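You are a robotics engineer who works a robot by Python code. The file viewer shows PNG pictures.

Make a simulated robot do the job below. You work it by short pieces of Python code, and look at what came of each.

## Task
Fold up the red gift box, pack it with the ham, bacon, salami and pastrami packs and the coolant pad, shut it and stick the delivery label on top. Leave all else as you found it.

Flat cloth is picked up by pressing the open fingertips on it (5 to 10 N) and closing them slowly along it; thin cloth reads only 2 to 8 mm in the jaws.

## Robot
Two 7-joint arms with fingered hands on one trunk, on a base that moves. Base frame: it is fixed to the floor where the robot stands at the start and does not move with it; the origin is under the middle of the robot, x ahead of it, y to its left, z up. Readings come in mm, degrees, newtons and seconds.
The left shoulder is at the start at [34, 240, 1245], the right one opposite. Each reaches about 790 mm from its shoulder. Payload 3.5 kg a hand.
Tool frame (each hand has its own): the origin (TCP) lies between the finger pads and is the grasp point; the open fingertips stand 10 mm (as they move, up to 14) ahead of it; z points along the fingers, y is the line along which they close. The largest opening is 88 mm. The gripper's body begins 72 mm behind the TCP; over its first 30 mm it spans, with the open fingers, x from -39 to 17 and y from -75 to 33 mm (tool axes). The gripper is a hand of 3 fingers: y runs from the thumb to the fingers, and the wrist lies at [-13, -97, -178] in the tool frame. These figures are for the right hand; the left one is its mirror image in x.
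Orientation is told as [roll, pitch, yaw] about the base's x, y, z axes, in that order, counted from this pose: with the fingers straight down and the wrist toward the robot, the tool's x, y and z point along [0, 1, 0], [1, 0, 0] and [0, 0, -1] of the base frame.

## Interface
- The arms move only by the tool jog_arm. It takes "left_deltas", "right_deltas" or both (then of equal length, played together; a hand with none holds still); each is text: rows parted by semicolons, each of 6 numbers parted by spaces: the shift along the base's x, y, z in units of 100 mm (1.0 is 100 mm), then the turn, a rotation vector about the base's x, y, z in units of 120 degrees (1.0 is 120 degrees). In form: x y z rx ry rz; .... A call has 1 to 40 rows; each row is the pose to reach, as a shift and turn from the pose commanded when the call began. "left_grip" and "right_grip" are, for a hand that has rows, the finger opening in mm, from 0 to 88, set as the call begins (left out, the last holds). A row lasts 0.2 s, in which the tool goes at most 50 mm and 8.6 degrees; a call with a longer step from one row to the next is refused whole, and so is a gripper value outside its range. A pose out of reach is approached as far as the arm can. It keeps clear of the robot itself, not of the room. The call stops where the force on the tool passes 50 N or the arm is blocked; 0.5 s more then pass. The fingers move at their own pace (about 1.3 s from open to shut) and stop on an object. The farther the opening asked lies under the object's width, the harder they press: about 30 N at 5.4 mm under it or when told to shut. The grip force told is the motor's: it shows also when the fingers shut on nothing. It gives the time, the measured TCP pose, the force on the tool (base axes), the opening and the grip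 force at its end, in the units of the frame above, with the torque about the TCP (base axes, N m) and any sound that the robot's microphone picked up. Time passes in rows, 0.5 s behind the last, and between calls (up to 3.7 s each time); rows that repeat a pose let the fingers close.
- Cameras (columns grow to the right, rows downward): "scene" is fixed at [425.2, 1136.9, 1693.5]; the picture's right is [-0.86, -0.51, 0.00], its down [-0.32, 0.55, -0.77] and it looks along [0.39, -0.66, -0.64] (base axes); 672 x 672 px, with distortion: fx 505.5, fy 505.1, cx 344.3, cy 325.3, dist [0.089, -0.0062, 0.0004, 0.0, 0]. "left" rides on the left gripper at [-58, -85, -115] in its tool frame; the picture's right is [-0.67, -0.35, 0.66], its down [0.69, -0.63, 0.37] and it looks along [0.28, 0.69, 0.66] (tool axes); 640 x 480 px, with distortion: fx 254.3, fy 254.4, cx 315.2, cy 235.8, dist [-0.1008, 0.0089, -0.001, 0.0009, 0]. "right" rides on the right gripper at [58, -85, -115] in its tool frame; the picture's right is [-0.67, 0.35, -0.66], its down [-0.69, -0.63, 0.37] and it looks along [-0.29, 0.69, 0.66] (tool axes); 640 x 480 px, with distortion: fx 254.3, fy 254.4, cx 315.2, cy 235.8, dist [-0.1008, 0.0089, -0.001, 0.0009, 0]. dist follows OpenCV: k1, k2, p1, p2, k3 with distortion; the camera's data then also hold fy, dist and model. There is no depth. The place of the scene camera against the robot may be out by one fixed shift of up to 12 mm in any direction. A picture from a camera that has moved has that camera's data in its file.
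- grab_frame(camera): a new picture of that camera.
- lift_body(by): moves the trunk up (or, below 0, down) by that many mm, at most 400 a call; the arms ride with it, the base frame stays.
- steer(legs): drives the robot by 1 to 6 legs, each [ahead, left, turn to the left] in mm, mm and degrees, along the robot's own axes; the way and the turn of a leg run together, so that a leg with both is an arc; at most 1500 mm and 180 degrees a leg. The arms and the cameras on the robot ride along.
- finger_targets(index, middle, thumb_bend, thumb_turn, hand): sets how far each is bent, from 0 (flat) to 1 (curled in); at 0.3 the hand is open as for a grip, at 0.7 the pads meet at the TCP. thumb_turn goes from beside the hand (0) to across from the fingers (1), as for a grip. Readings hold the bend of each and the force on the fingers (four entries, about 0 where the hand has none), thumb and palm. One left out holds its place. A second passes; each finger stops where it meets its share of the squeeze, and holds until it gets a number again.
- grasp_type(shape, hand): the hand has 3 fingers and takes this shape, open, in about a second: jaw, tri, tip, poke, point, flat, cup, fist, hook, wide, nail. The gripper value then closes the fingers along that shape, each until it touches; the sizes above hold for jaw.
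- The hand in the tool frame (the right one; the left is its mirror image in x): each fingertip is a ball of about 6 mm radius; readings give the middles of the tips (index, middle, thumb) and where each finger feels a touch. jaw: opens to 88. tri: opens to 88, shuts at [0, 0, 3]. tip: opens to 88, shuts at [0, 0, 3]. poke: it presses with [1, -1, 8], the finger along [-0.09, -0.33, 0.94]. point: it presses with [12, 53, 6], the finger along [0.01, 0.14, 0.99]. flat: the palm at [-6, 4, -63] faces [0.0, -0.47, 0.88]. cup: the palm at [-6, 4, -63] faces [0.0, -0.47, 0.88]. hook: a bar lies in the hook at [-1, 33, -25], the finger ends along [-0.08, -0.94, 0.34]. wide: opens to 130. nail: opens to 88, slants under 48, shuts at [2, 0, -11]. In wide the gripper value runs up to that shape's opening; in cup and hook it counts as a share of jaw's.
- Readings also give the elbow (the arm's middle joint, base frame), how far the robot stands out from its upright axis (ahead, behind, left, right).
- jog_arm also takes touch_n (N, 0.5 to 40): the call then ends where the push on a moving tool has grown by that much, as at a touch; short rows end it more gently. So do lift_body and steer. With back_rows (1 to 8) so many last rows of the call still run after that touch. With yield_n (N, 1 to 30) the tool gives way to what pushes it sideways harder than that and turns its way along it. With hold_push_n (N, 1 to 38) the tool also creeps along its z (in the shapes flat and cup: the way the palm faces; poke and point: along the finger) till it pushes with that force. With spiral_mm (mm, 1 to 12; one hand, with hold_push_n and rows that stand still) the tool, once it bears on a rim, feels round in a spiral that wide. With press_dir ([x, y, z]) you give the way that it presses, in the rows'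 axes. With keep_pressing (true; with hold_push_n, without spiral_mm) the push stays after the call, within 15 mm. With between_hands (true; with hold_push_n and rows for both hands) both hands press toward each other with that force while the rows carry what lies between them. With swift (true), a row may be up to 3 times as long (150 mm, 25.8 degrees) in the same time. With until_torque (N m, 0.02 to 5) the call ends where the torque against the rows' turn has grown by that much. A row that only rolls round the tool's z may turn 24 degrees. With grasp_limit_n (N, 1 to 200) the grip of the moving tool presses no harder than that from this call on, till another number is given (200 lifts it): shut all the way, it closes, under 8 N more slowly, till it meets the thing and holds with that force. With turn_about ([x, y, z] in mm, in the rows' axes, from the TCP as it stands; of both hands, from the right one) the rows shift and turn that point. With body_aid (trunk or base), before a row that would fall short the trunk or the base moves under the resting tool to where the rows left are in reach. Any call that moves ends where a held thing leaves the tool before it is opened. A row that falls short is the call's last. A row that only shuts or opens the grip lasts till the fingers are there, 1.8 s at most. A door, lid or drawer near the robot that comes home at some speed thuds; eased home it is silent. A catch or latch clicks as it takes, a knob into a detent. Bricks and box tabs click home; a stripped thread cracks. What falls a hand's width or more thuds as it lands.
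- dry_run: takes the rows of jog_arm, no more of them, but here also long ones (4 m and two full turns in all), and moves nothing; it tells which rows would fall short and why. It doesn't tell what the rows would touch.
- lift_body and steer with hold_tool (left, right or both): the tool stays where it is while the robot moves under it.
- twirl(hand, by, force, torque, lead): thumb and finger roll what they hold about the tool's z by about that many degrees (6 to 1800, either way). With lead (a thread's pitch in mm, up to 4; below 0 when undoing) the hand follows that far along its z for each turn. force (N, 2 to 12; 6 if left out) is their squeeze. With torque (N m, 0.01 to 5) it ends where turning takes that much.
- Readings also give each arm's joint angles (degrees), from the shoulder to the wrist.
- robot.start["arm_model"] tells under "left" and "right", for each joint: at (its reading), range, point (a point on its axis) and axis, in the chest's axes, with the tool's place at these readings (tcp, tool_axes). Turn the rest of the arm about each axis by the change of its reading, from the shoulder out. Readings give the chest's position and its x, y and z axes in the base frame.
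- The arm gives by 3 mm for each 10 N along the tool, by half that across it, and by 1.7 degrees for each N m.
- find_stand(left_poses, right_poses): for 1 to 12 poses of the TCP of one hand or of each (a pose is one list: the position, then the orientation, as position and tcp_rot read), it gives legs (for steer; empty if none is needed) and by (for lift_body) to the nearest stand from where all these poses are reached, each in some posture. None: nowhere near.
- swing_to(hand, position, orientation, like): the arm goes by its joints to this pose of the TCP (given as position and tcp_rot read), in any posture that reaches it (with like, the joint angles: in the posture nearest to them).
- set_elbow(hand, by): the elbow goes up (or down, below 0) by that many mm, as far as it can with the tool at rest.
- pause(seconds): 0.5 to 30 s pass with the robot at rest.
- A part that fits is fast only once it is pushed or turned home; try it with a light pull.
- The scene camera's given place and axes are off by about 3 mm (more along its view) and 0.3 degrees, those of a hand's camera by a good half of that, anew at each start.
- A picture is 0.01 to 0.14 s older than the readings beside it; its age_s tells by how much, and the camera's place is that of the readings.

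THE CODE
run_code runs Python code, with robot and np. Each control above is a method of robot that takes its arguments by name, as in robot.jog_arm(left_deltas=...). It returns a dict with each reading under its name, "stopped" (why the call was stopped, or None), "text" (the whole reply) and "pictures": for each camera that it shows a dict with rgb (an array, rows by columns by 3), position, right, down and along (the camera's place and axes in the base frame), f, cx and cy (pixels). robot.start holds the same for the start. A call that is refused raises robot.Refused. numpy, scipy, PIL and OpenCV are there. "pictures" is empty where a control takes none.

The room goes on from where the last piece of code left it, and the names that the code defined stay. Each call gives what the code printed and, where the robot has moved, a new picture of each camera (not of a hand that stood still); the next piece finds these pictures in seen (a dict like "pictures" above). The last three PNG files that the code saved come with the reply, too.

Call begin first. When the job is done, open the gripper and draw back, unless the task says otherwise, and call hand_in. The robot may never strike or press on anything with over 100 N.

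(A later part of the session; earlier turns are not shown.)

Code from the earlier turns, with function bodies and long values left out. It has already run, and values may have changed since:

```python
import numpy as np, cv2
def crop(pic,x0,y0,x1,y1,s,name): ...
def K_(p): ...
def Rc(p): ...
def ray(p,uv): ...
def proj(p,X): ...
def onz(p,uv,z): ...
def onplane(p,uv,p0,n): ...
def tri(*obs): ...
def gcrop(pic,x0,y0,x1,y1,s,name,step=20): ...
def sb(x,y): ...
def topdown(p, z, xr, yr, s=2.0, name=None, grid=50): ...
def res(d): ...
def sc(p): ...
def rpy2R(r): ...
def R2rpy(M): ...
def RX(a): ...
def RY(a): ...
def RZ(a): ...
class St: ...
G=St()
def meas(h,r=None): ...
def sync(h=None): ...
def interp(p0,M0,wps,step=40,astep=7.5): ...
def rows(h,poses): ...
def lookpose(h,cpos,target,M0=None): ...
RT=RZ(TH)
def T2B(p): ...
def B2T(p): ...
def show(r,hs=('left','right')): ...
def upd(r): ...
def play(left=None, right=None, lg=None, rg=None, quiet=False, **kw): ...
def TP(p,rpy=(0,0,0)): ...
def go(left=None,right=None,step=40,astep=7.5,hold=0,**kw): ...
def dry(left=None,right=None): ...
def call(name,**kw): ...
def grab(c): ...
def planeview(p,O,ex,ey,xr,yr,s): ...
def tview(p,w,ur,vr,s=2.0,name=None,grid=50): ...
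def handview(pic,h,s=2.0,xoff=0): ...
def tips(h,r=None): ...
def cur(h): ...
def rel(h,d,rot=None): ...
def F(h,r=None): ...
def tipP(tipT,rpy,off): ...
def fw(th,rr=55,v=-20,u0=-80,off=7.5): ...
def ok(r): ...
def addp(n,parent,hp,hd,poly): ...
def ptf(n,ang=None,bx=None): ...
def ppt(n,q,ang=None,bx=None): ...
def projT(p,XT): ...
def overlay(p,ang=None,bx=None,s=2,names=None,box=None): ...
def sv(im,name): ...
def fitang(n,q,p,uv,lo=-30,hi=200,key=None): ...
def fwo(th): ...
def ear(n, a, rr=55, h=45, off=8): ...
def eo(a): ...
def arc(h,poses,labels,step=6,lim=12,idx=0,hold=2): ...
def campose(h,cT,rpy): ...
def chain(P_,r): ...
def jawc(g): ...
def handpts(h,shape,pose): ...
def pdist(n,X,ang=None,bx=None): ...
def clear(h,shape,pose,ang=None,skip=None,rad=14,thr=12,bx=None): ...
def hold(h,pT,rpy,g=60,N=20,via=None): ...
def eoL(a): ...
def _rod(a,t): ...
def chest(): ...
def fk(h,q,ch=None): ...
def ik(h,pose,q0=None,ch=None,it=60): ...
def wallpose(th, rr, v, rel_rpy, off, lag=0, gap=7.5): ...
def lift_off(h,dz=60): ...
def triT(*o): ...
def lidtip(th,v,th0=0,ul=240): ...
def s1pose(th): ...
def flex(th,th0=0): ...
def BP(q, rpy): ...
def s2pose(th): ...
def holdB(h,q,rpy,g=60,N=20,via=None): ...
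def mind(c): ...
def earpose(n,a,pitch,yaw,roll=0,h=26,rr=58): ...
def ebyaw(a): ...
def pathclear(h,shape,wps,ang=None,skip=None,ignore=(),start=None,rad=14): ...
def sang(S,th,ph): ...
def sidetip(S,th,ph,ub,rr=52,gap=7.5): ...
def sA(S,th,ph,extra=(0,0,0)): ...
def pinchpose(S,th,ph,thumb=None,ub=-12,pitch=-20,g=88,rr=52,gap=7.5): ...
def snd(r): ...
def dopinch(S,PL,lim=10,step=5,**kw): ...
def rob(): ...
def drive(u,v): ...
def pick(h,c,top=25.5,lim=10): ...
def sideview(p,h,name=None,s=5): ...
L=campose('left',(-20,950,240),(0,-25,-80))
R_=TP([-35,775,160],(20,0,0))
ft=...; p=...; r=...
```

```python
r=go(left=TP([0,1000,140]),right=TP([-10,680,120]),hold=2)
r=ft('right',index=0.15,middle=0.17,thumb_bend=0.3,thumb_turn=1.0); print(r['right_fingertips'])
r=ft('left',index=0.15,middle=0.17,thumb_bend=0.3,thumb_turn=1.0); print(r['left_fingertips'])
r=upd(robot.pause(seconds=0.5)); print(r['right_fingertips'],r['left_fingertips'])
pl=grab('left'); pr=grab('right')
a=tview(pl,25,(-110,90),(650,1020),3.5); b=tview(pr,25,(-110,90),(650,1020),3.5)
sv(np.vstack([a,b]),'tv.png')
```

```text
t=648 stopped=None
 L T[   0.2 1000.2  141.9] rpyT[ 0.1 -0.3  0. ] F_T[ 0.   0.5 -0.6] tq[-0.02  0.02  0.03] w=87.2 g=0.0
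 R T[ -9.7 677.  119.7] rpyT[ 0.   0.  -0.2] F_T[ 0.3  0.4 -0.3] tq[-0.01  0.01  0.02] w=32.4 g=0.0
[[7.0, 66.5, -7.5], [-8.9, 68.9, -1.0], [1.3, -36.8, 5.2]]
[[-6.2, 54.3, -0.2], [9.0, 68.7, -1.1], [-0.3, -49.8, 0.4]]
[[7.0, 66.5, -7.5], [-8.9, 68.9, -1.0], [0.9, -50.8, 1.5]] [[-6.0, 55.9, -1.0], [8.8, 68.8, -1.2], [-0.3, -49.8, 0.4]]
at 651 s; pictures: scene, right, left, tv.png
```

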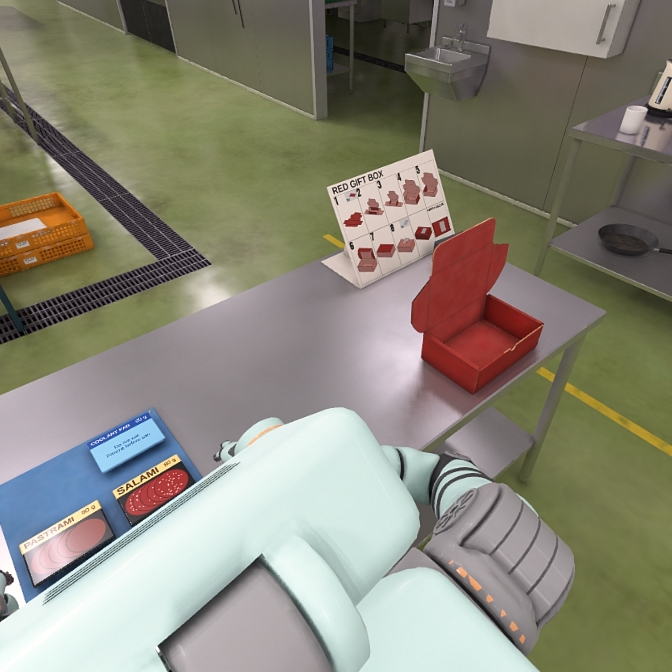

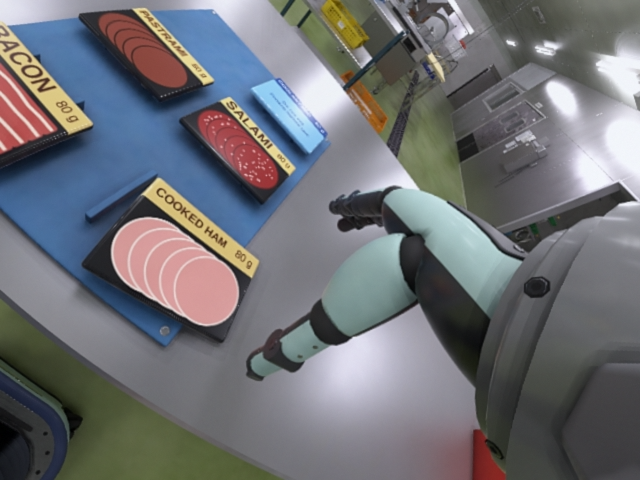

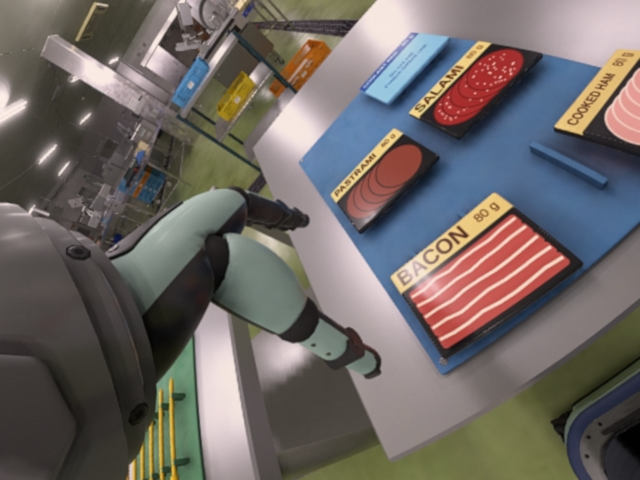

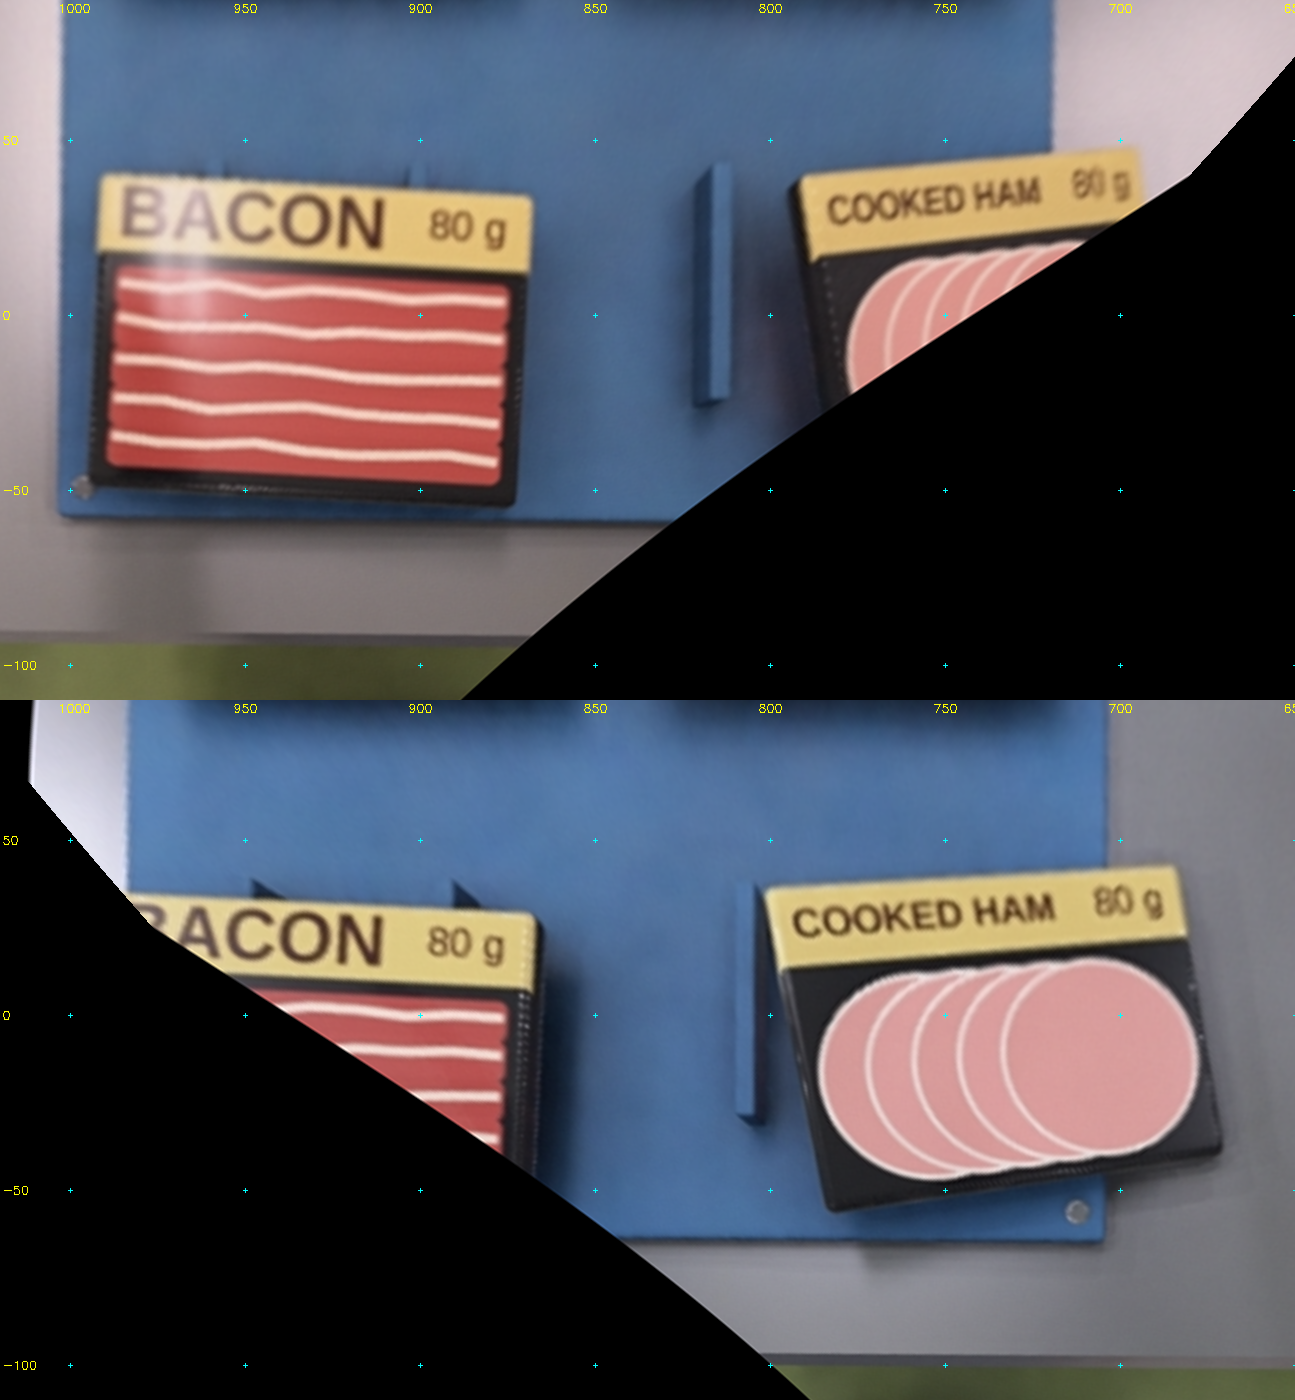

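```python
from scipy.optimize import least_squares
def tvray(p,px,py,w,ur,vr,s):
    X=np.array([ur[1]-py/s,vr[1]-px/s,w]); o=B2T(np.array(p['position'])); d=X-o; return o,d/np.linalg.norm(d)
def fitrect(obs,x0,size=(88.5,123),free=None):
    # obs: list of (corner index, (o,d)); corners: far-left, far-right, near-right, near-left
    C=np.array([[1,1,0],[1,-1,0],[-1,-1,0],[-1,1,0]])*[size[0]/2,size[1]/2,0]
    def res(x):
        Q=C@rpy2R(x[3:]).T+x[:3];e=[]
        for i,(o,d) in obs:
            q=Q[i]-o;e+=list(q-d*(q@d))
        return e
    s=least_squares(res,x0);return s.x,np.abs(s.fun).max(),C@rpy2R(s.x[3:]).T+s.x[:3]
A=(25,(-110,90),(650,1020),3.5)
obs=[(i,tvray(pr,x,y-700,*A)) for i,(x,y) in enumerate([(766,889),(1175,866),(1222,1150),(830,1208)])]
print(fitrect(obs,[0,735,20,10,0,8]))
obs2=obs+[(0,tvray(pl,803,177,*A)),(1,tvray(pl,1140,148,*A))]
print(fitrect(obs2,[0,735,20,10,0,8]))
obs=[(i,tvray(pl,x,y,*A)) for i,(x,y) in enumerate([(102,174),(534,197),(514,504),(88,484)])]
print(fitrect(obs,[0,935,20,0,0,0]))
r=ft('left',index=0.05); print(r['left_fingertips'],r['left_finger forces'])
r=upd(robot.pause(seconds=0.5)); print(r['left_fingertips'],r['left_finger forces'])
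```

```text
(array([ -1. , 731.2,  18.3, 177.1, -12. , 101.1]), np.float64(0.2776963929191254), array([[ 30.9, 798.3,  33.3],
       [ 54.1, 680.2,   7.6],
       [-32.8, 664.1,   3.3],
       [-56. , 782.1,  28.9]]))
(array([ -0.6, 731.1,  19.5, 175.5, -12. , 101.1]), np.float64(1.932450674300057), array([[ 31.2, 797.9,  35.7],
       [ 54.4, 679.9,  10.1],
       [-32.5, 664.3,   3.3],
       [-55.6, 782.4,  28.8]]))
(array([ -6.9, 931.5,  24. , 178.9,  -0. ,  87. ]), np.float64(0.48909302474698535), array([[ 40.5, 990.7,  24.8],
       [ 34.1, 867.8,  24.8],
       [-54.2, 872.4,  23.1],
       [-47.9, 995.2,  23.2]]))
[[-8.0, 68.6, -8.0], [8.8, 68.8, -1.2], [-0.3, -49.8, 0.4]] [0.1, 0.0, 0.0, 0.0, 0.1, 0.1]
[[-6.9, 70.7, -10.6], [8.8, 68.8, -1.2], [-0.3, -49.8, 0.4]] [0.0, 0.1, 0.0, 0.0, 0.0, 0.0]
at 652 s; pictures: scene, left
```

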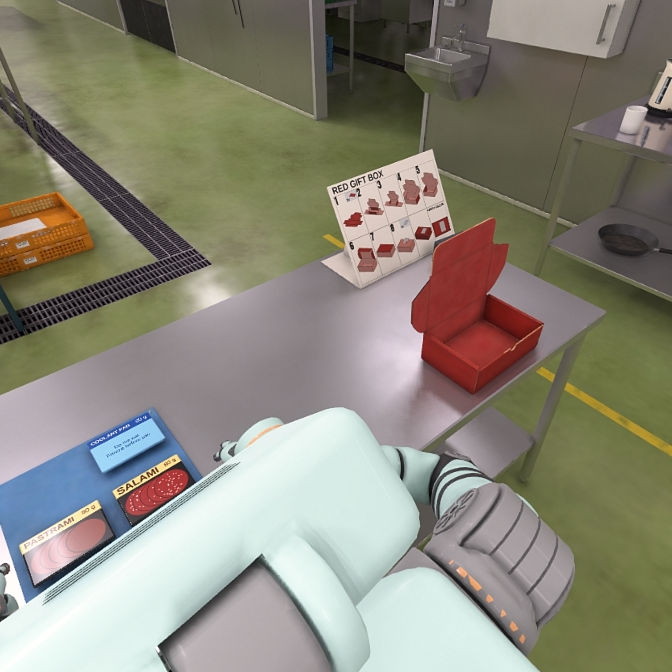

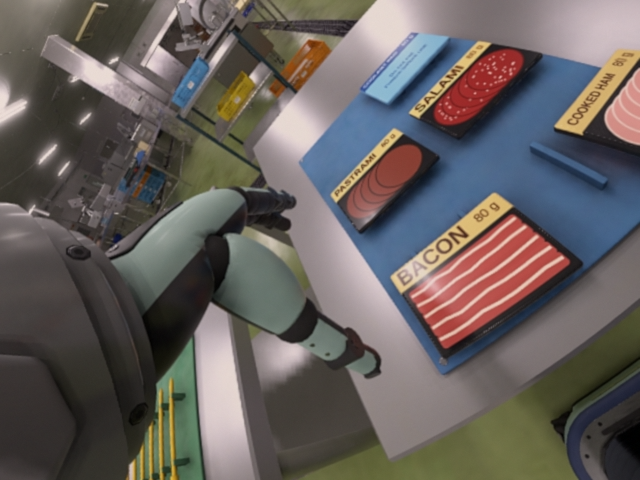

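```python
def packpose(h,c,M=np.eye(3),depth=5.5,xo=4.0,up=0):
    # c: centre of pack top (T); M: pack rotation in T
    Mt=M@rpy2R((0,0,0)); sx=1 if h=='left' else -1
    off=np.array([sx*xo,9.5,2.0-depth])   # pack top centre in the tool frame
    return TP(np.array(c,float)-Mt@off+[0,0,up],Mt)
def st(h,r=None):
    r=r or G.last
    print('  tips',r[h+'_fingertips'],'bend',r[h+'_bend'],'ff',r[h+'_finger forces'],'touch',r.get(h+'_touch'),snd(r))
c=(-8,931.5,25);Mb=RZ(-3+2)
r=go(left=[packpose('left',c,Mb,up=60),packpose('left',c,Mb,up=25)],hold=2)
if ok(r):
    r=go(left=packpose('left',c,Mb),step=6,touch_n=4,hold=2); print(tips('left'))
if ok(r):
    r=ft('left',middle=0.6,thumb_bend=0.7); st('left',r); show(r,['left'])
    r=upd(robot.pause(seconds=0.6)); st('left',r); print(tips('left'))
```

```text
t=654 stopped=None
 L T[-18.8 927.4  47.8] rpyT[ 0.4 -0.2 -1. ] F_T[-0.2  0.2  0.3] tq[-0.01 -0.   -0.04] w=113.1 g=0.1
t=655 stopped=None
 L T[-17.2 927.3  22.3] rpyT[ 0.3 -0.2 -1. ] F_T[-0.6  0.4 -0.4] tq[-0.    0.03  0.03] w=113.1 g=0.0
[[ 57.9 916.9  37.7]
 [ 51.7 934.9  23.8]
 [-67.  927.9  21.7]]
  tips [[-9.0, 75.4, -15.2], [10.3, 61.1, 1.7], [1.0, -38.2, 3.8]] bend [0.05, 0.22, 0.33, 1.0] ff [0.1, 5.8, 0.0, 0.0, 6.0, 0.0] touch [None, [11.0, 57.0, 0.9], [0.9, -33.1, -0.7]] []
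t=657 stopped=None
 L T[-17.3 927.2  22.8] rpyT[ 0.3 -0.2 -1. ] F_T[-0.2 -0.1  1.6] tq[-0.    0.01  0.04] w=101.5 g=5.7
  | left_touch: [-, [11.0, 57.0, 0.9], [0.9, -33.1, -0.7]]
  tips [[-9.0, 75.4, -15.2], [10.8, 61.3, 2.5], [6.7, -37.9, 2.8]] bend [0.05, 0.22, 0.1, 1.0] ff [0.1, 6.3, 0.0, 0.0, 6.0, 0.0] touch [None, [10.3, 58.0, 0.4], [5.7, -33.2, -2.4]] []
[[ 57.8 916.8  37.7]
 [ 44.1 936.9  20.1]
 [-55.2 934.5  19.4]]
at 657 s; pictures: scene, left
```

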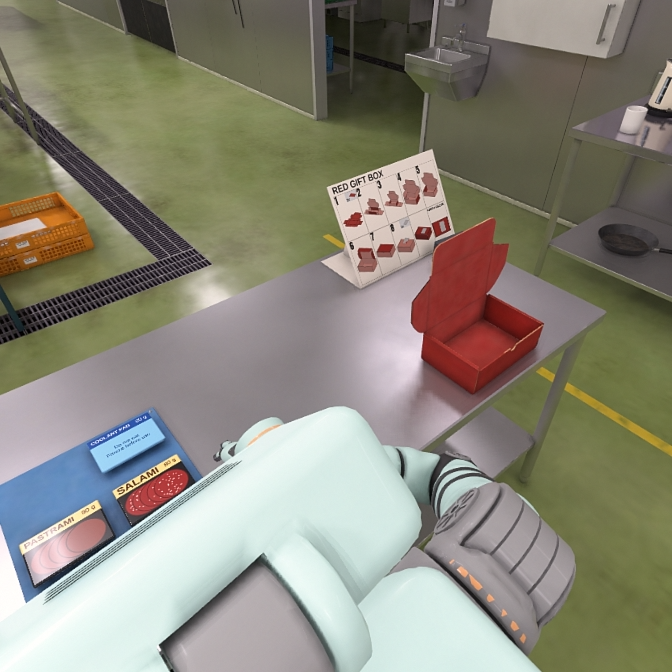

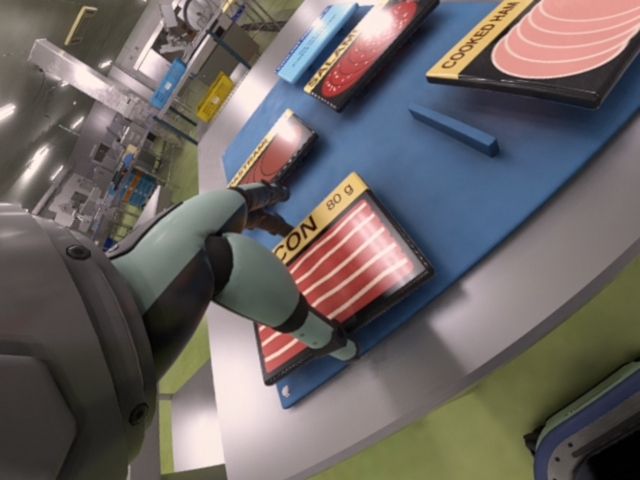

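```python
for i in range(3):
    r=upd(robot.pause(seconds=1)); st('left',r)
r=go(left=rel('left',[0,0,7]),step=3,hold=2); st('left',r)
for i in range(2):
    r=upd(robot.pause(seconds=1.5)); st('left',r)
p=grab('right'); gcrop(p,0,0,200,200,4,'r.png')
```

```text
tips [[-9.0, 75.4, -15.2], [10.8, 61.3, 2.5], [7.5, -38.1, 3.3]] bend [0.05, 0.22, 0.1, 1.0] ff [0.0, 6.1, 0.0, 0.0, 6.1, 0.0] touch [None, [9.7, 56.4, 0.3], [6.2, -33.1, -0.6]] []
  tips [[-9.0, 75.4, -15.2], [10.8, 61.3, 2.5], [7.5, -38.1, 3.3]] bend [0.05, 0.22, 0.09, 1.0] ff [0.0, 6.1, 0.0, 0.1, 6.2, 0.0] touch [None, [9.9, 57.4, 0.2], [7.2, -33.4, -0.6]] []
  tips [[-9.0, 75.4, -15.2], [10.8, 61.3, 2.5], [7.5, -38.1, 3.3]] bend [0.05, 0.22, 0.09, 1.0] ff [0.1, 6.1, 0.0, 0.0, 6.0, 0.0] touch [None, [9.8, 57.1, 0.1], [6.3, -33.1, -2.0]] []
t=661 stopped=None
 L T[-17.9 929.5  29.4] rpyT[ 0.3 -0.2 -1. ] F_T[ 0.8 -0.7 -0.7] tq[-0.01  0.02  0.02] w=102.3 g=6.2
  | left_touch: [-, [10.0, 57.1, -0.3], [6.2, -33.1, -1.0]]
  tips [[-9.0, 75.4, -15.2], [10.8, 61.3, 2.5], [7.5, -38.1, 3.3]] bend [0.05, 0.22, 0.09, 1.0] ff [0.0, 6.1, 0.1, 0.0, 6.0, 0.1] touch [None, [10.0, 57.1, -0.3], [6.2, -33.1, -1.0]] []
  tips [[-9.0, 75.4, -15.2], [10.8, 61.3, 2.5], [7.5, -38.1, 3.3]] bend [0.05, 0.22, 0.09, 1.0] ff [0.1, 6.1, 0.1, 0.1, 6.0, 0.0] touch [None, [10.0, 56.9, 0.6], [7.2, -32.5, -1.1]] []
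  tips [[-9.0, 75.4, -15.2], [10.8, 61.3, 2.5], [7.5, -38.1, 3.3]] bend [0.05, 0.22, 0.09, 1.0] ff [0.1, 6.1, 0.1, 0.0, 6.0, 0.0] touch [None, [10.4, 57.2, -0.3], [7.3, -32.4, -0.4]] []
at 664 s; pictures: scene, left, r.png
```

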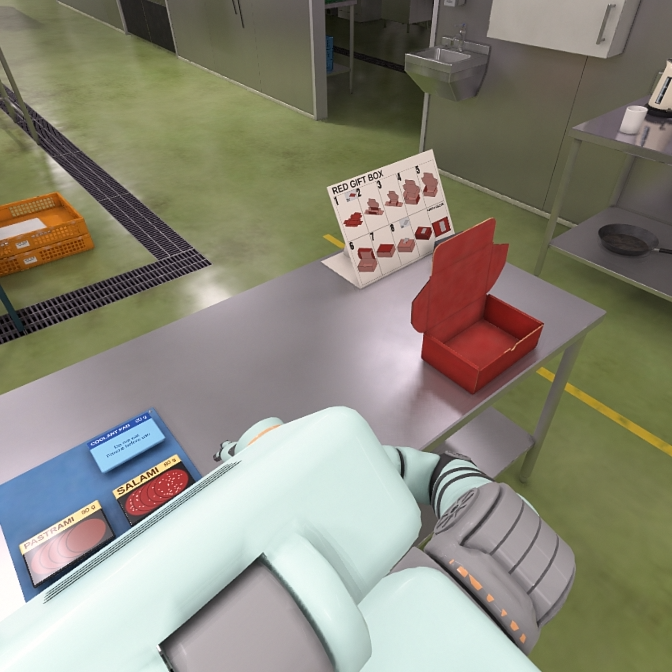

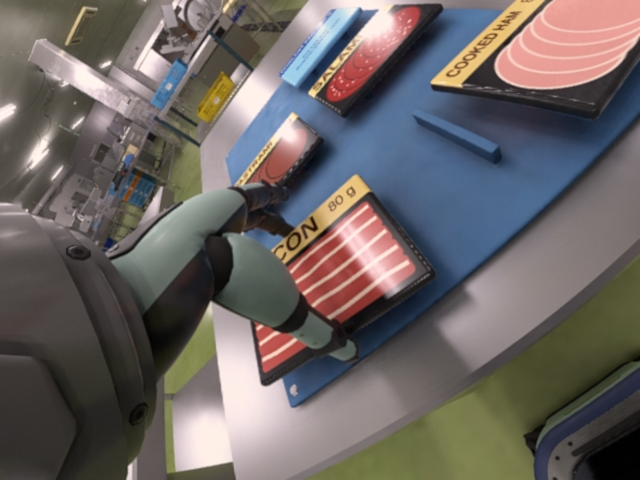

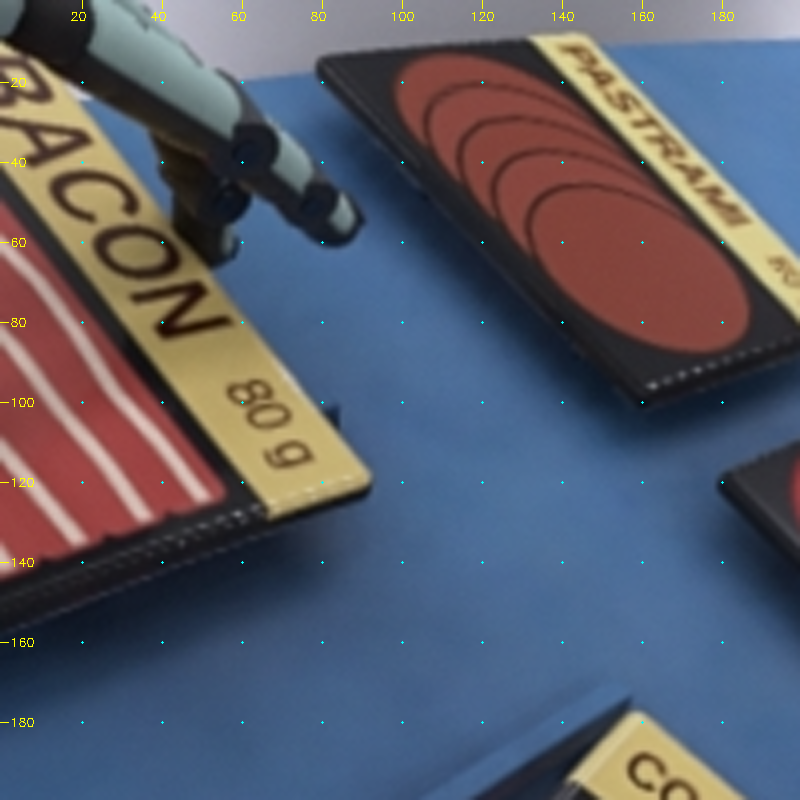

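```python
p0=grab('left')
b=rel('left',[0,0,6])
def sh(b,d): return (b[0]+RT@np.array(d,float),b[1])
r=go(left=b,step=6,hold=1,quiet=True)
r=go(left=[sh(b,[0,30,0]),sh(b,[0,-20,0]),b,sh(b,[0,0,25]),b,sh(b,[-25,0,0]),b],step=30,hold=3); st('left',r)
p1=grab('left')
sv(np.hstack([cv2.resize(q['rgb'][150:400,230:460],None,fx=3,fy=3,interpolation=cv2.INTER_CUBIC) for q in (p0,p1)]),'cmp.png')
```

```text
t=668 stopped=None
 L T[-18.  928.2  34.9] rpyT[ 0.3 -0.2 -1. ] F_T[-0.3  0.1 -0.8] tq[-0.04  0.01 -0.02] w=102.3 g=6.5
  | left_touch: [-, [9.4, 57.8, 0.0], [6.9, -32.1, -0.5]]
  tips [[-9.0, 75.4, -15.2], [10.8, 61.3, 2.5], [7.5, -38.1, 3.3]] bend [0.05, 0.22, 0.09, 1.0] ff [0.0, 6.2, 0.0, 0.0, 6.0, 0.0] touch [None, [9.4, 57.8, 0.0], [6.9, -32.1, -0.5]] []
at 668 s; pictures: scene, left, cmp.png
```

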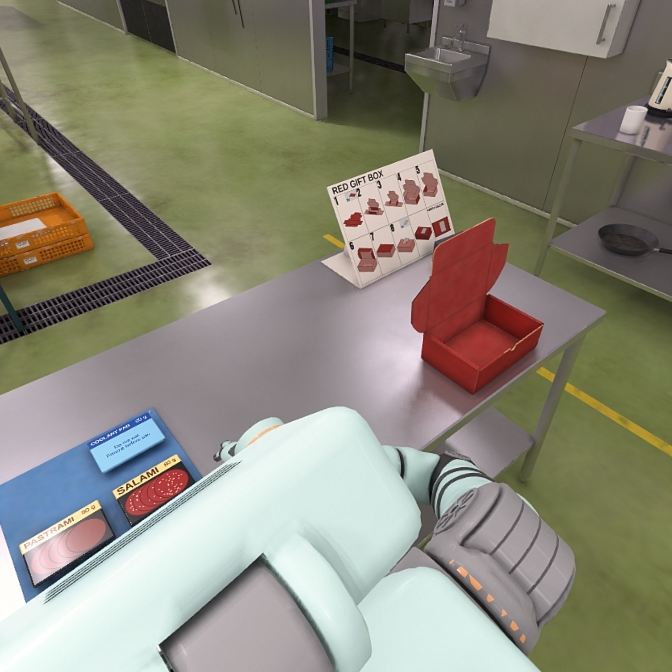

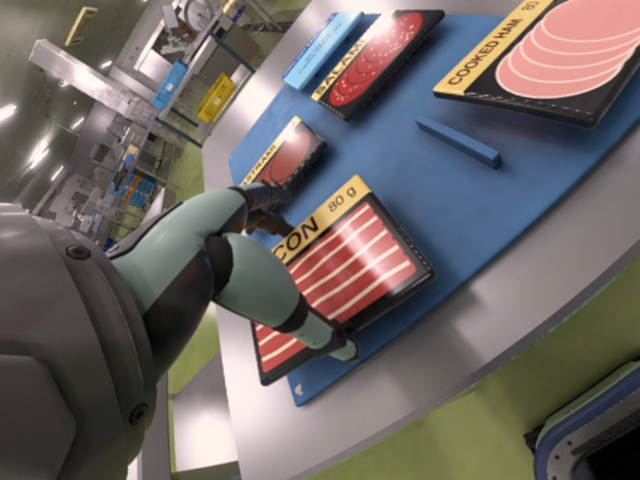

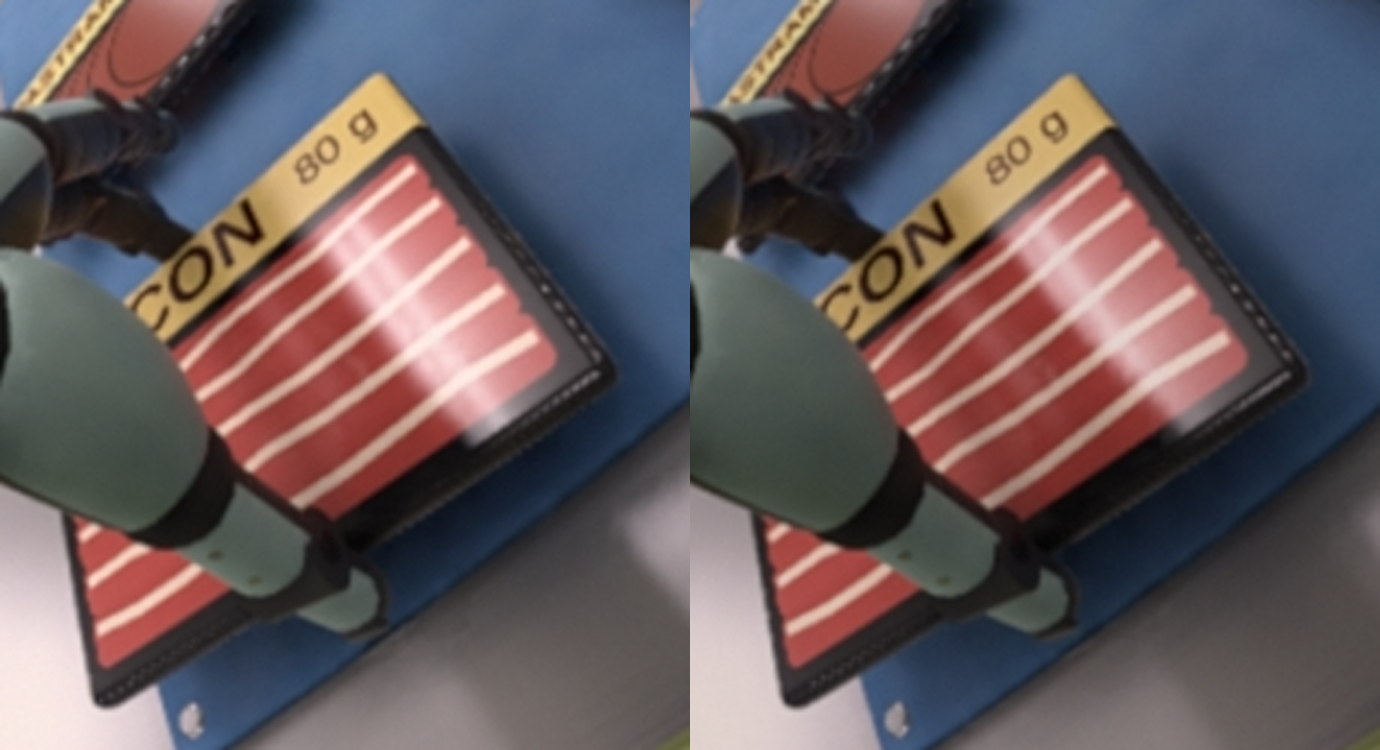

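```python
r=go(left=[sh(b,[0,0,25]),sh(b,[0,60,35])],step=15,hold=1); st('left',r)
Q=np.array([[31.2,797.9,34.5],[54.4,679.9,9.5],[-32.5,664.3,4.5],[-55.6,782.4,29.5]])
eu=Q[0]+Q[1]-Q[2]-Q[3];ev=Q[0]+Q[3]-Q[1]-Q[2];eu/=np.linalg.norm(eu);ev-=eu*(eu@ev);ev/=np.linalg.norm(ev)
Mh=np.column_stack([eu,ev,np.cross(eu,ev)]);print(Mh)
ch=np.array([1.5,731.5,19.5])
Mh2=Mh@RZ(-2)
dry(right=[packpose('right',ch,Mh2,xo=7,up=60),packpose('right',ch,Mh2,xo=7)])
r=ft('right',index=0.05); st('right',r)
r=go(right=[packpose('right',ch,Mh2,xo=7,up=60),packpose('right',ch,Mh2,xo=7,up=25)],hold=2)
if ok(r):
    r=go(right=packpose('right',ch,Mh2,xo=7),step=6,touch_n=4,hold=2); print(tips('right'))
```

```text
t=669 stopped=None
 L T[-17.7 987.7  70.8] rpyT[ 0.  0. -1.] F_T[-0.5 -0.4  0.3] tq[-0.02 -0.02  0.04] w=102.2 g=6.1
  | left_touch: [-, [10.1, 57.4, -0.5], [6.8, -33.2, 0.1]]
  tips [[-9.0, 75.4, -15.2], [10.8, 61.3, 2.5], [7.5, -38.1, 3.3]] bend [0.05, 0.22, 0.09, 1.0] ff [0.0, 6.1, 0.0, 0.0, 6.0, 0.0] touch [None, [10.1, 57.4, -0.5], [6.8, -33.2, 0.1]] []
[[ 1.  -0.2 -0. ]
 [ 0.2  1.  -0.2]
 [ 0.1  0.2  1. ]]
every row is in reach
  tips [[8.2, 74.7, -13.8], [-8.9, 68.9, -1.0], [0.9, -50.8, 1.5]] bend [0.07, 0.17, 0.33, 1.0] ff [0.1, 0.0, 0.1, 0.1, 0.0, 0.0] touch None []
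t=672 stopped=None
 R T[ -8.6 735.4  41.7] rpyT[11.6 -2.6  8.2] F_T[-0.7 -0.2  0.4] tq[0.01 0.   0.  ] w=113.3 g=0.0
  | left_touch: [-, [10.1, 56.6, 0.5], [7.5, -33.3, -2.0]]
t=673 stopped=None
 R T[ -8.8 737.2  16.2] rpyT[11.6 -2.6  8.2] F_T[ 1.2  0.2 -0.7] tq[ 0.02 -0.02  0.01] w=113.3 g=0.0
  | left_touch: [-, [10.0, 56.9, 0.0], [7.2, -33.5, -1.2]]
[[ 65.5 752.3  37.1]
 [ 60.6 738.2  18.5]
 [-59.1 731.2  12.6]]
at 673 s; pictures: scene, right, left
```

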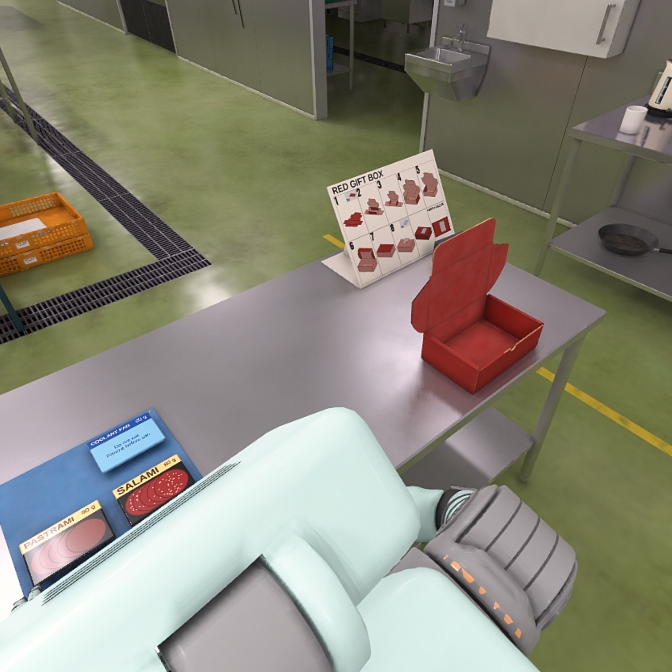

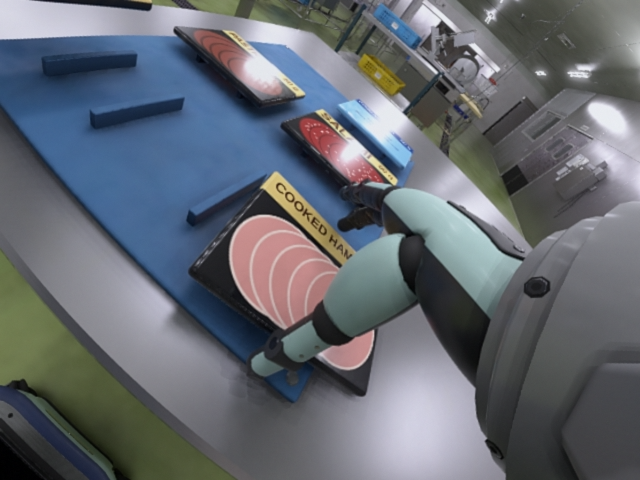

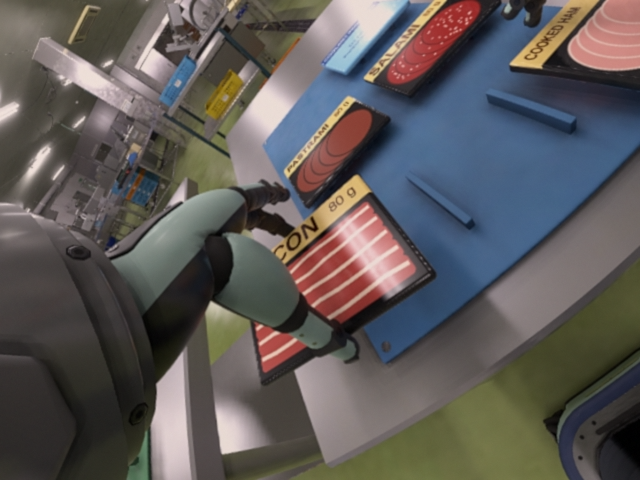

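```python
r=ft('right',middle=0.6,thumb_bend=0.7); st('right',r); show(r,['right'])
for i in range(2):
    r=upd(robot.pause(seconds=1)); st('right',r)
print(tips('right'))
p0=grab('right')
def gripok(h,r=None):
    r=r or G.last; t=r[h+'_fingertips']; f=r[h+'_finger forces']
    return 95<t[1][1]-t[2][1]<104 and f[1]>3 and f[4]>3
if gripok('right'):
    r=go(right=rel('right',[0,0,8]),step=3,hold=4); st('right',r)
p1=grab('right')
sv(np.hstack([cv2.resize(q['rgb'][150:410,170:400],None,fx=3,fy=3,interpolation=cv2.INTER_CUBIC) for q in (p0,p1)]),'cmp.png')
```

```text
tips [[7.7, 76.6, -16.2], [-10.7, 61.7, 1.5], [-0.9, -37.8, 4.4]] bend [0.05, 0.22, 0.33, 1.0] ff [0.0, 6.4, 0.0, 0.0, 6.8, 0.0] touch [None, [-11.1, 57.7, -0.6], [-0.3, -31.7, -4.9]] []
t=675 stopped=None
 R T[ -7.7 736.   17.1] rpyT[11.7 -2.5  8.3] F_T[0.1 0.6 1.2] tq[-0.02  0.06 -0.01] w=101.3 g=6.3
  | left_touch: [-, [9.8, 56.7, 0.2], [7.1, -32.9, -2.0]]
  | right_touch: [-, [-11.1, 57.7, -0.6], [-0.3, -31.7, -4.9]]
  tips [[7.7, 76.6, -16.2], [-10.7, 61.7, 1.5], [-5.5, -36.8, 4.0]] bend [0.05, 0.21, 0.04, 1.0] ff [0.0, 6.6, 0.0, 0.0, 7.5, 0.0] touch [None, [-11.7, 57.9, -1.6], [-4.4, -33.0, -2.0]] []
  tips [[7.7, 76.6, -16.2], [-10.7, 61.7, 1.5], [-5.5, -36.8, 4.0]] bend [0.05, 0.21, 0.04, 1.0] ff [0.0, 6.6, 0.0, 0.1, 7.4, 0.0] touch [None, [-10.2, 58.5, -0.3], [-5.1, -34.1, -1.9]] []
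[[ 66.7 751.4  37.5]
 [ 55.  735.1  15.8]
 [-43.1 726.5   9.9]]
t=678 stopped=None
 R T[ -7.8 737.2  24.5] rpyT[11.7 -2.7  8.2] F_T[-0.1 -0.3 -0.6] tq[ 0.02 -0.02  0.  ] w=101.0 g=7.2
  | left_touch: [-, [9.9, 56.7, 0.7], [7.0, -32.8, -1.6]]
  | right_touch: [-, [-10.6, 57.7, -1.5], [-5.0, -31.5, -2.6]]
  tips [[7.7, 76.6, -16.2], [-10.7, 61.7, 1.5], [-5.1, -36.3, 3.4]] bend [0.05, 0.21, 0.04, 1.0] ff [0.1, 6.7, 0.0, 0.1, 6.8, 0.1] touch [None, [-10.6, 57.7, -1.5], [-5.0, -31.5, -2.6]] []
at 678 s; pictures: scene, right, cmp.png
```

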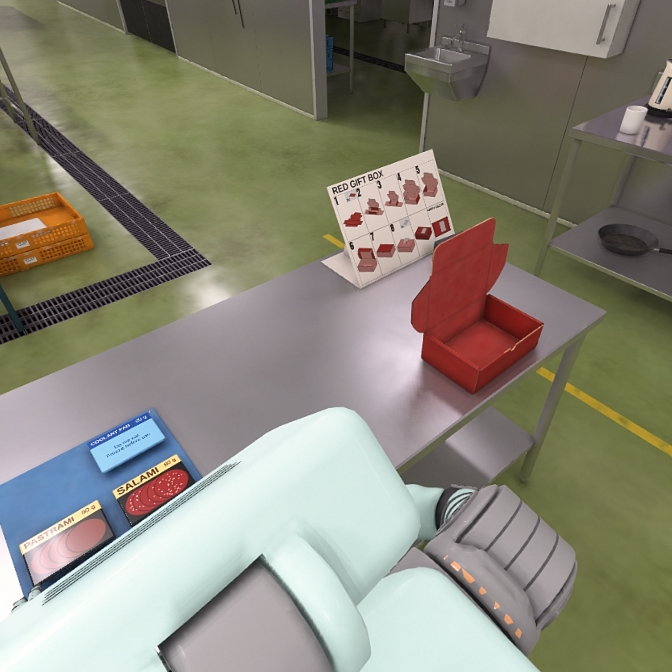

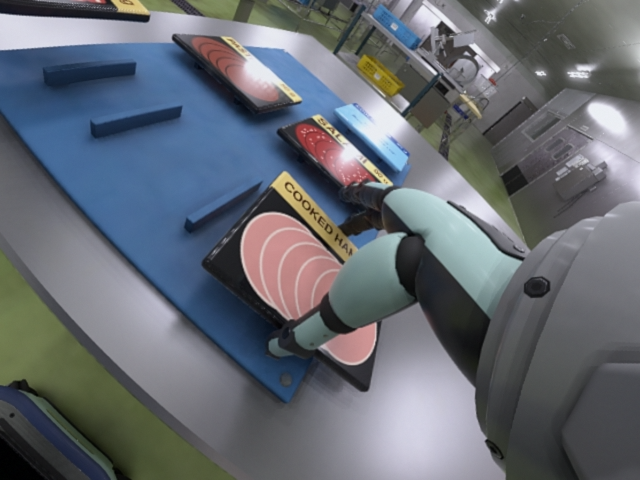

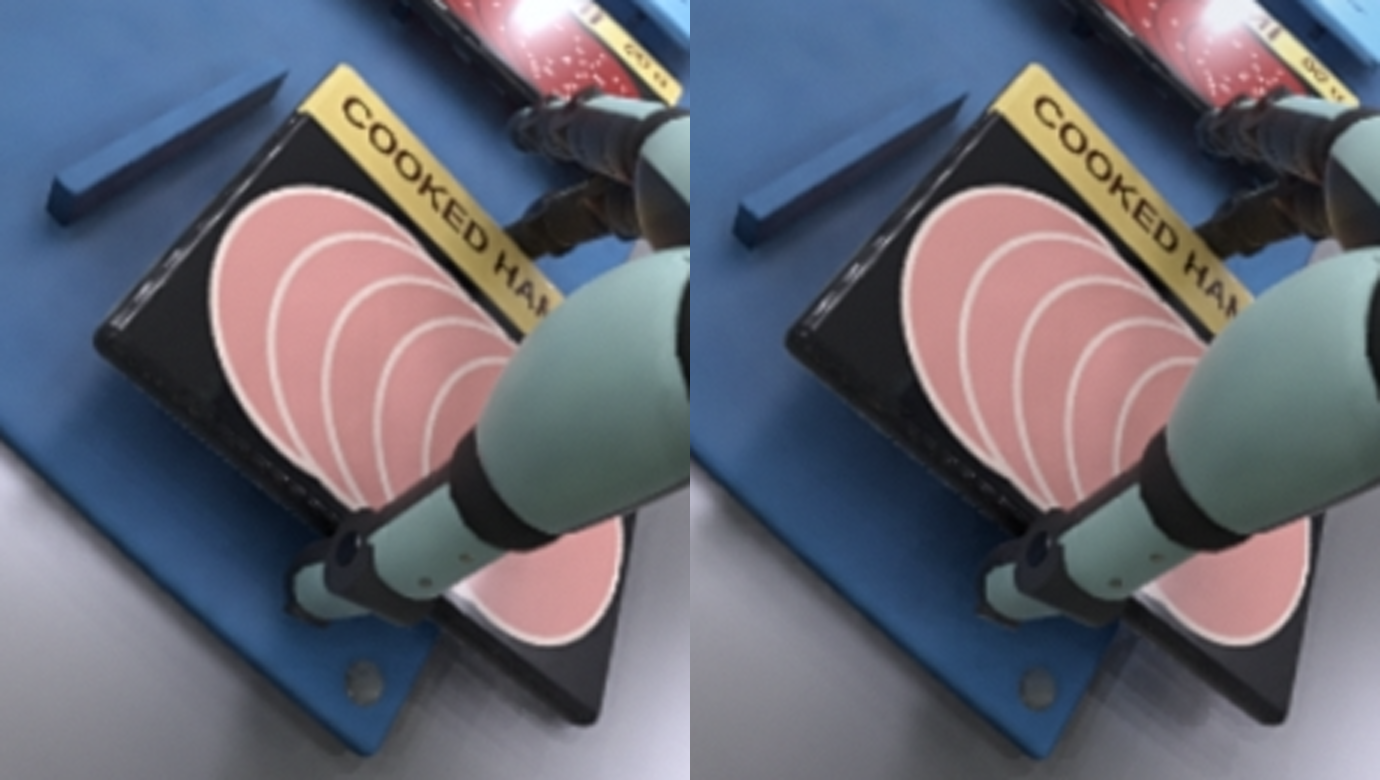

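```python
b=TP([-8,690,48],(0,0,0))
r=go(right=[rel('right',[0,0,20]),b],step=10,astep=3,hold=2); st('right',r)
p0=grab('right')
r=go(right=[sh(b,[0,-30,0]),sh(b,[0,20,0]),b,sh(b,[0,0,25]),b,sh(b,[25,0,0]),b],step=30,hold=3); st('right',r)
p1=grab('right')
sv(np.hstack([cv2.resize(q['rgb'][150:410,170:400],None,fx=3,fy=3,interpolation=cv2.INTER_CUBIC) for q in (p0,p1)]),'cmp.png')
print(gripok('right'),gripok('left'))
```

```text
t=680 stopped=None
 R T[ -7.7 688.9  47.5] rpyT[ 0.   0.2 -0.3] F_T[-0.2  0.2 -1.2] tq[0.02 0.04 0.  ] w=101.0 g=7.2
  | left_touch: [-, [10.2, 57.4, -0.2], [6.4, -33.2, -0.8]]
  | right_touch: [-, [-11.5, 57.8, -1.1], [-5.8, -31.3, -2.6]]
  tips [[7.7, 76.6, -16.2], [-10.7, 61.7, 1.5], [-5.1, -36.3, 3.4]] bend [0.05, 0.21, 0.04, 1.0] ff [0.0, 6.8, 0.1, 0.1, 6.8, 0.0] touch [None, [-11.5, 57.8, -1.1], [-5.8, -31.3, -2.6]] []
t=682 stopped=None
 R T[ -7.9 688.3  47.4] rpyT[ 0.1  0.2 -0.3] F_T[ 0.6  0.1 -1.4] tq[ 0.01  0.05 -0.02] w=101.0 g=6.6
  | left_touch: [-, [9.4, 57.0, -0.1], [5.9, -33.0, -1.8]]
  | right_touch: [-, [-11.5, 58.0, -0.9], [-5.0, -32.0, -3.2]]
  tips [[7.7, 76.6, -16.2], [-10.7, 61.7, 1.5], [-4.9, -37.2, 3.8]] bend [0.05, 0.21, 0.04, 1.0] ff [0.1, 6.7, 0.0, 0.1, 6.7, 0.0] touch [None, [-11.5, 58.0, -0.9], [-5.0, -32.0, -3.2]] []
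True True
at 683 s; pictures: scene, right, cmp.png
```

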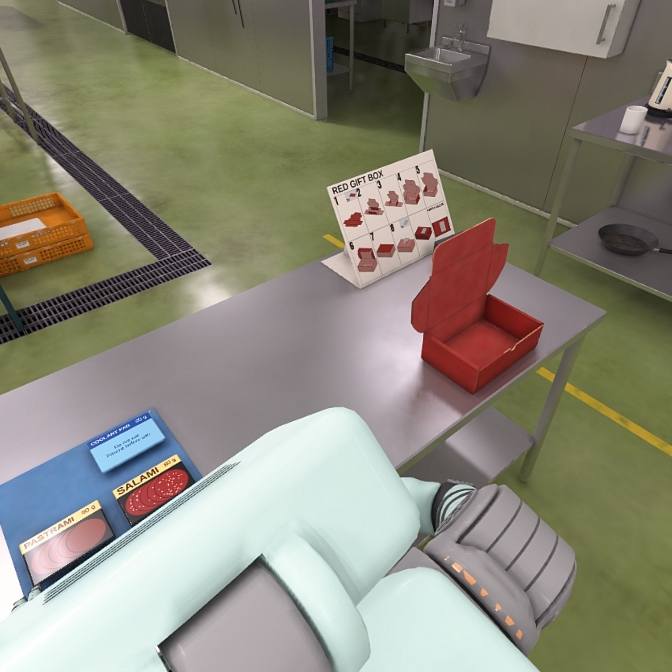

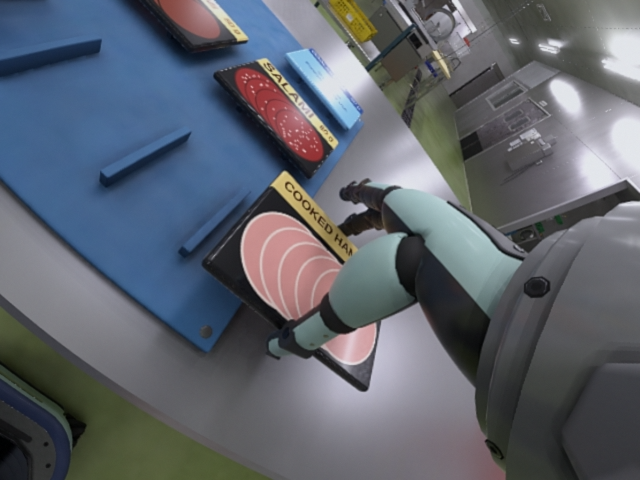

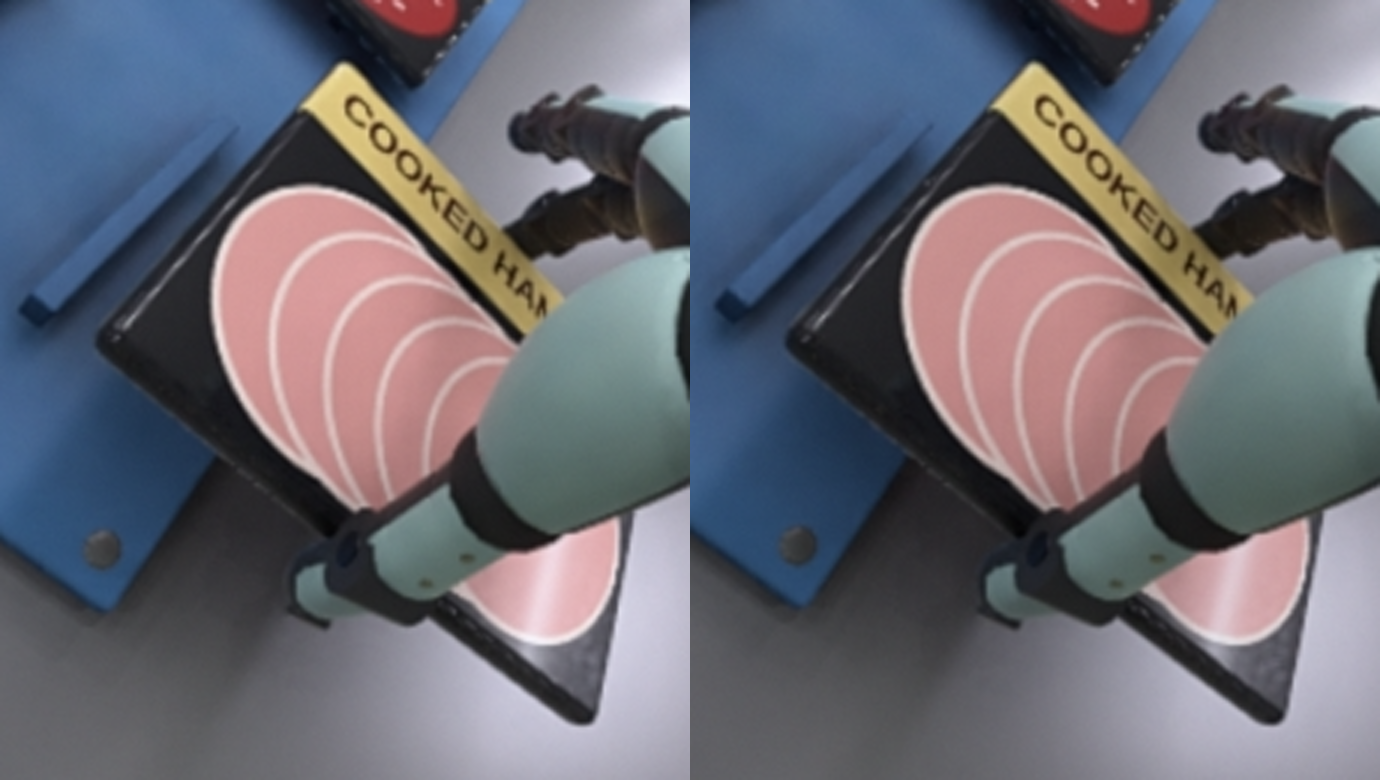

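```python
r=go(left=rel('left',[8,0,-20]),step=12,quiet=True)
r=drive(-450,410)
print(gripok('right'),gripok('left'),cur('left')[0],cur('right')[0])
if r['stopped'] is None and gripok('right') and gripok('left'):
    pr_,_=cur('right'); pl_,_=cur('left')
    r=go(right=TP([-12,pr_[1],120]),step=15,hold=1)
```

```text
robot (array([-443.7,  415.1]), -0.3000000000000007) None []
True True [-11.3 561.1  50.5] [-10.3 263.1  47.4]
t=688 stopped=None
 R T[-11.2 260.3 120.5] rpyT[0.2 0.2 0.2] F_T[-0.5  0.2 -1. ] tq[ 0.03  0.03 -0.03] w=101.0 g=6.7
  | left_touch: [-, [10.3, 57.1, 0.6], [6.2, -32.5, -0.9]]
  | right_touch: [-, [-10.8, 57.9, -0.1], [-4.8, -31.8, -3.1]]
at 687 s; pictures: scene, right, left
```

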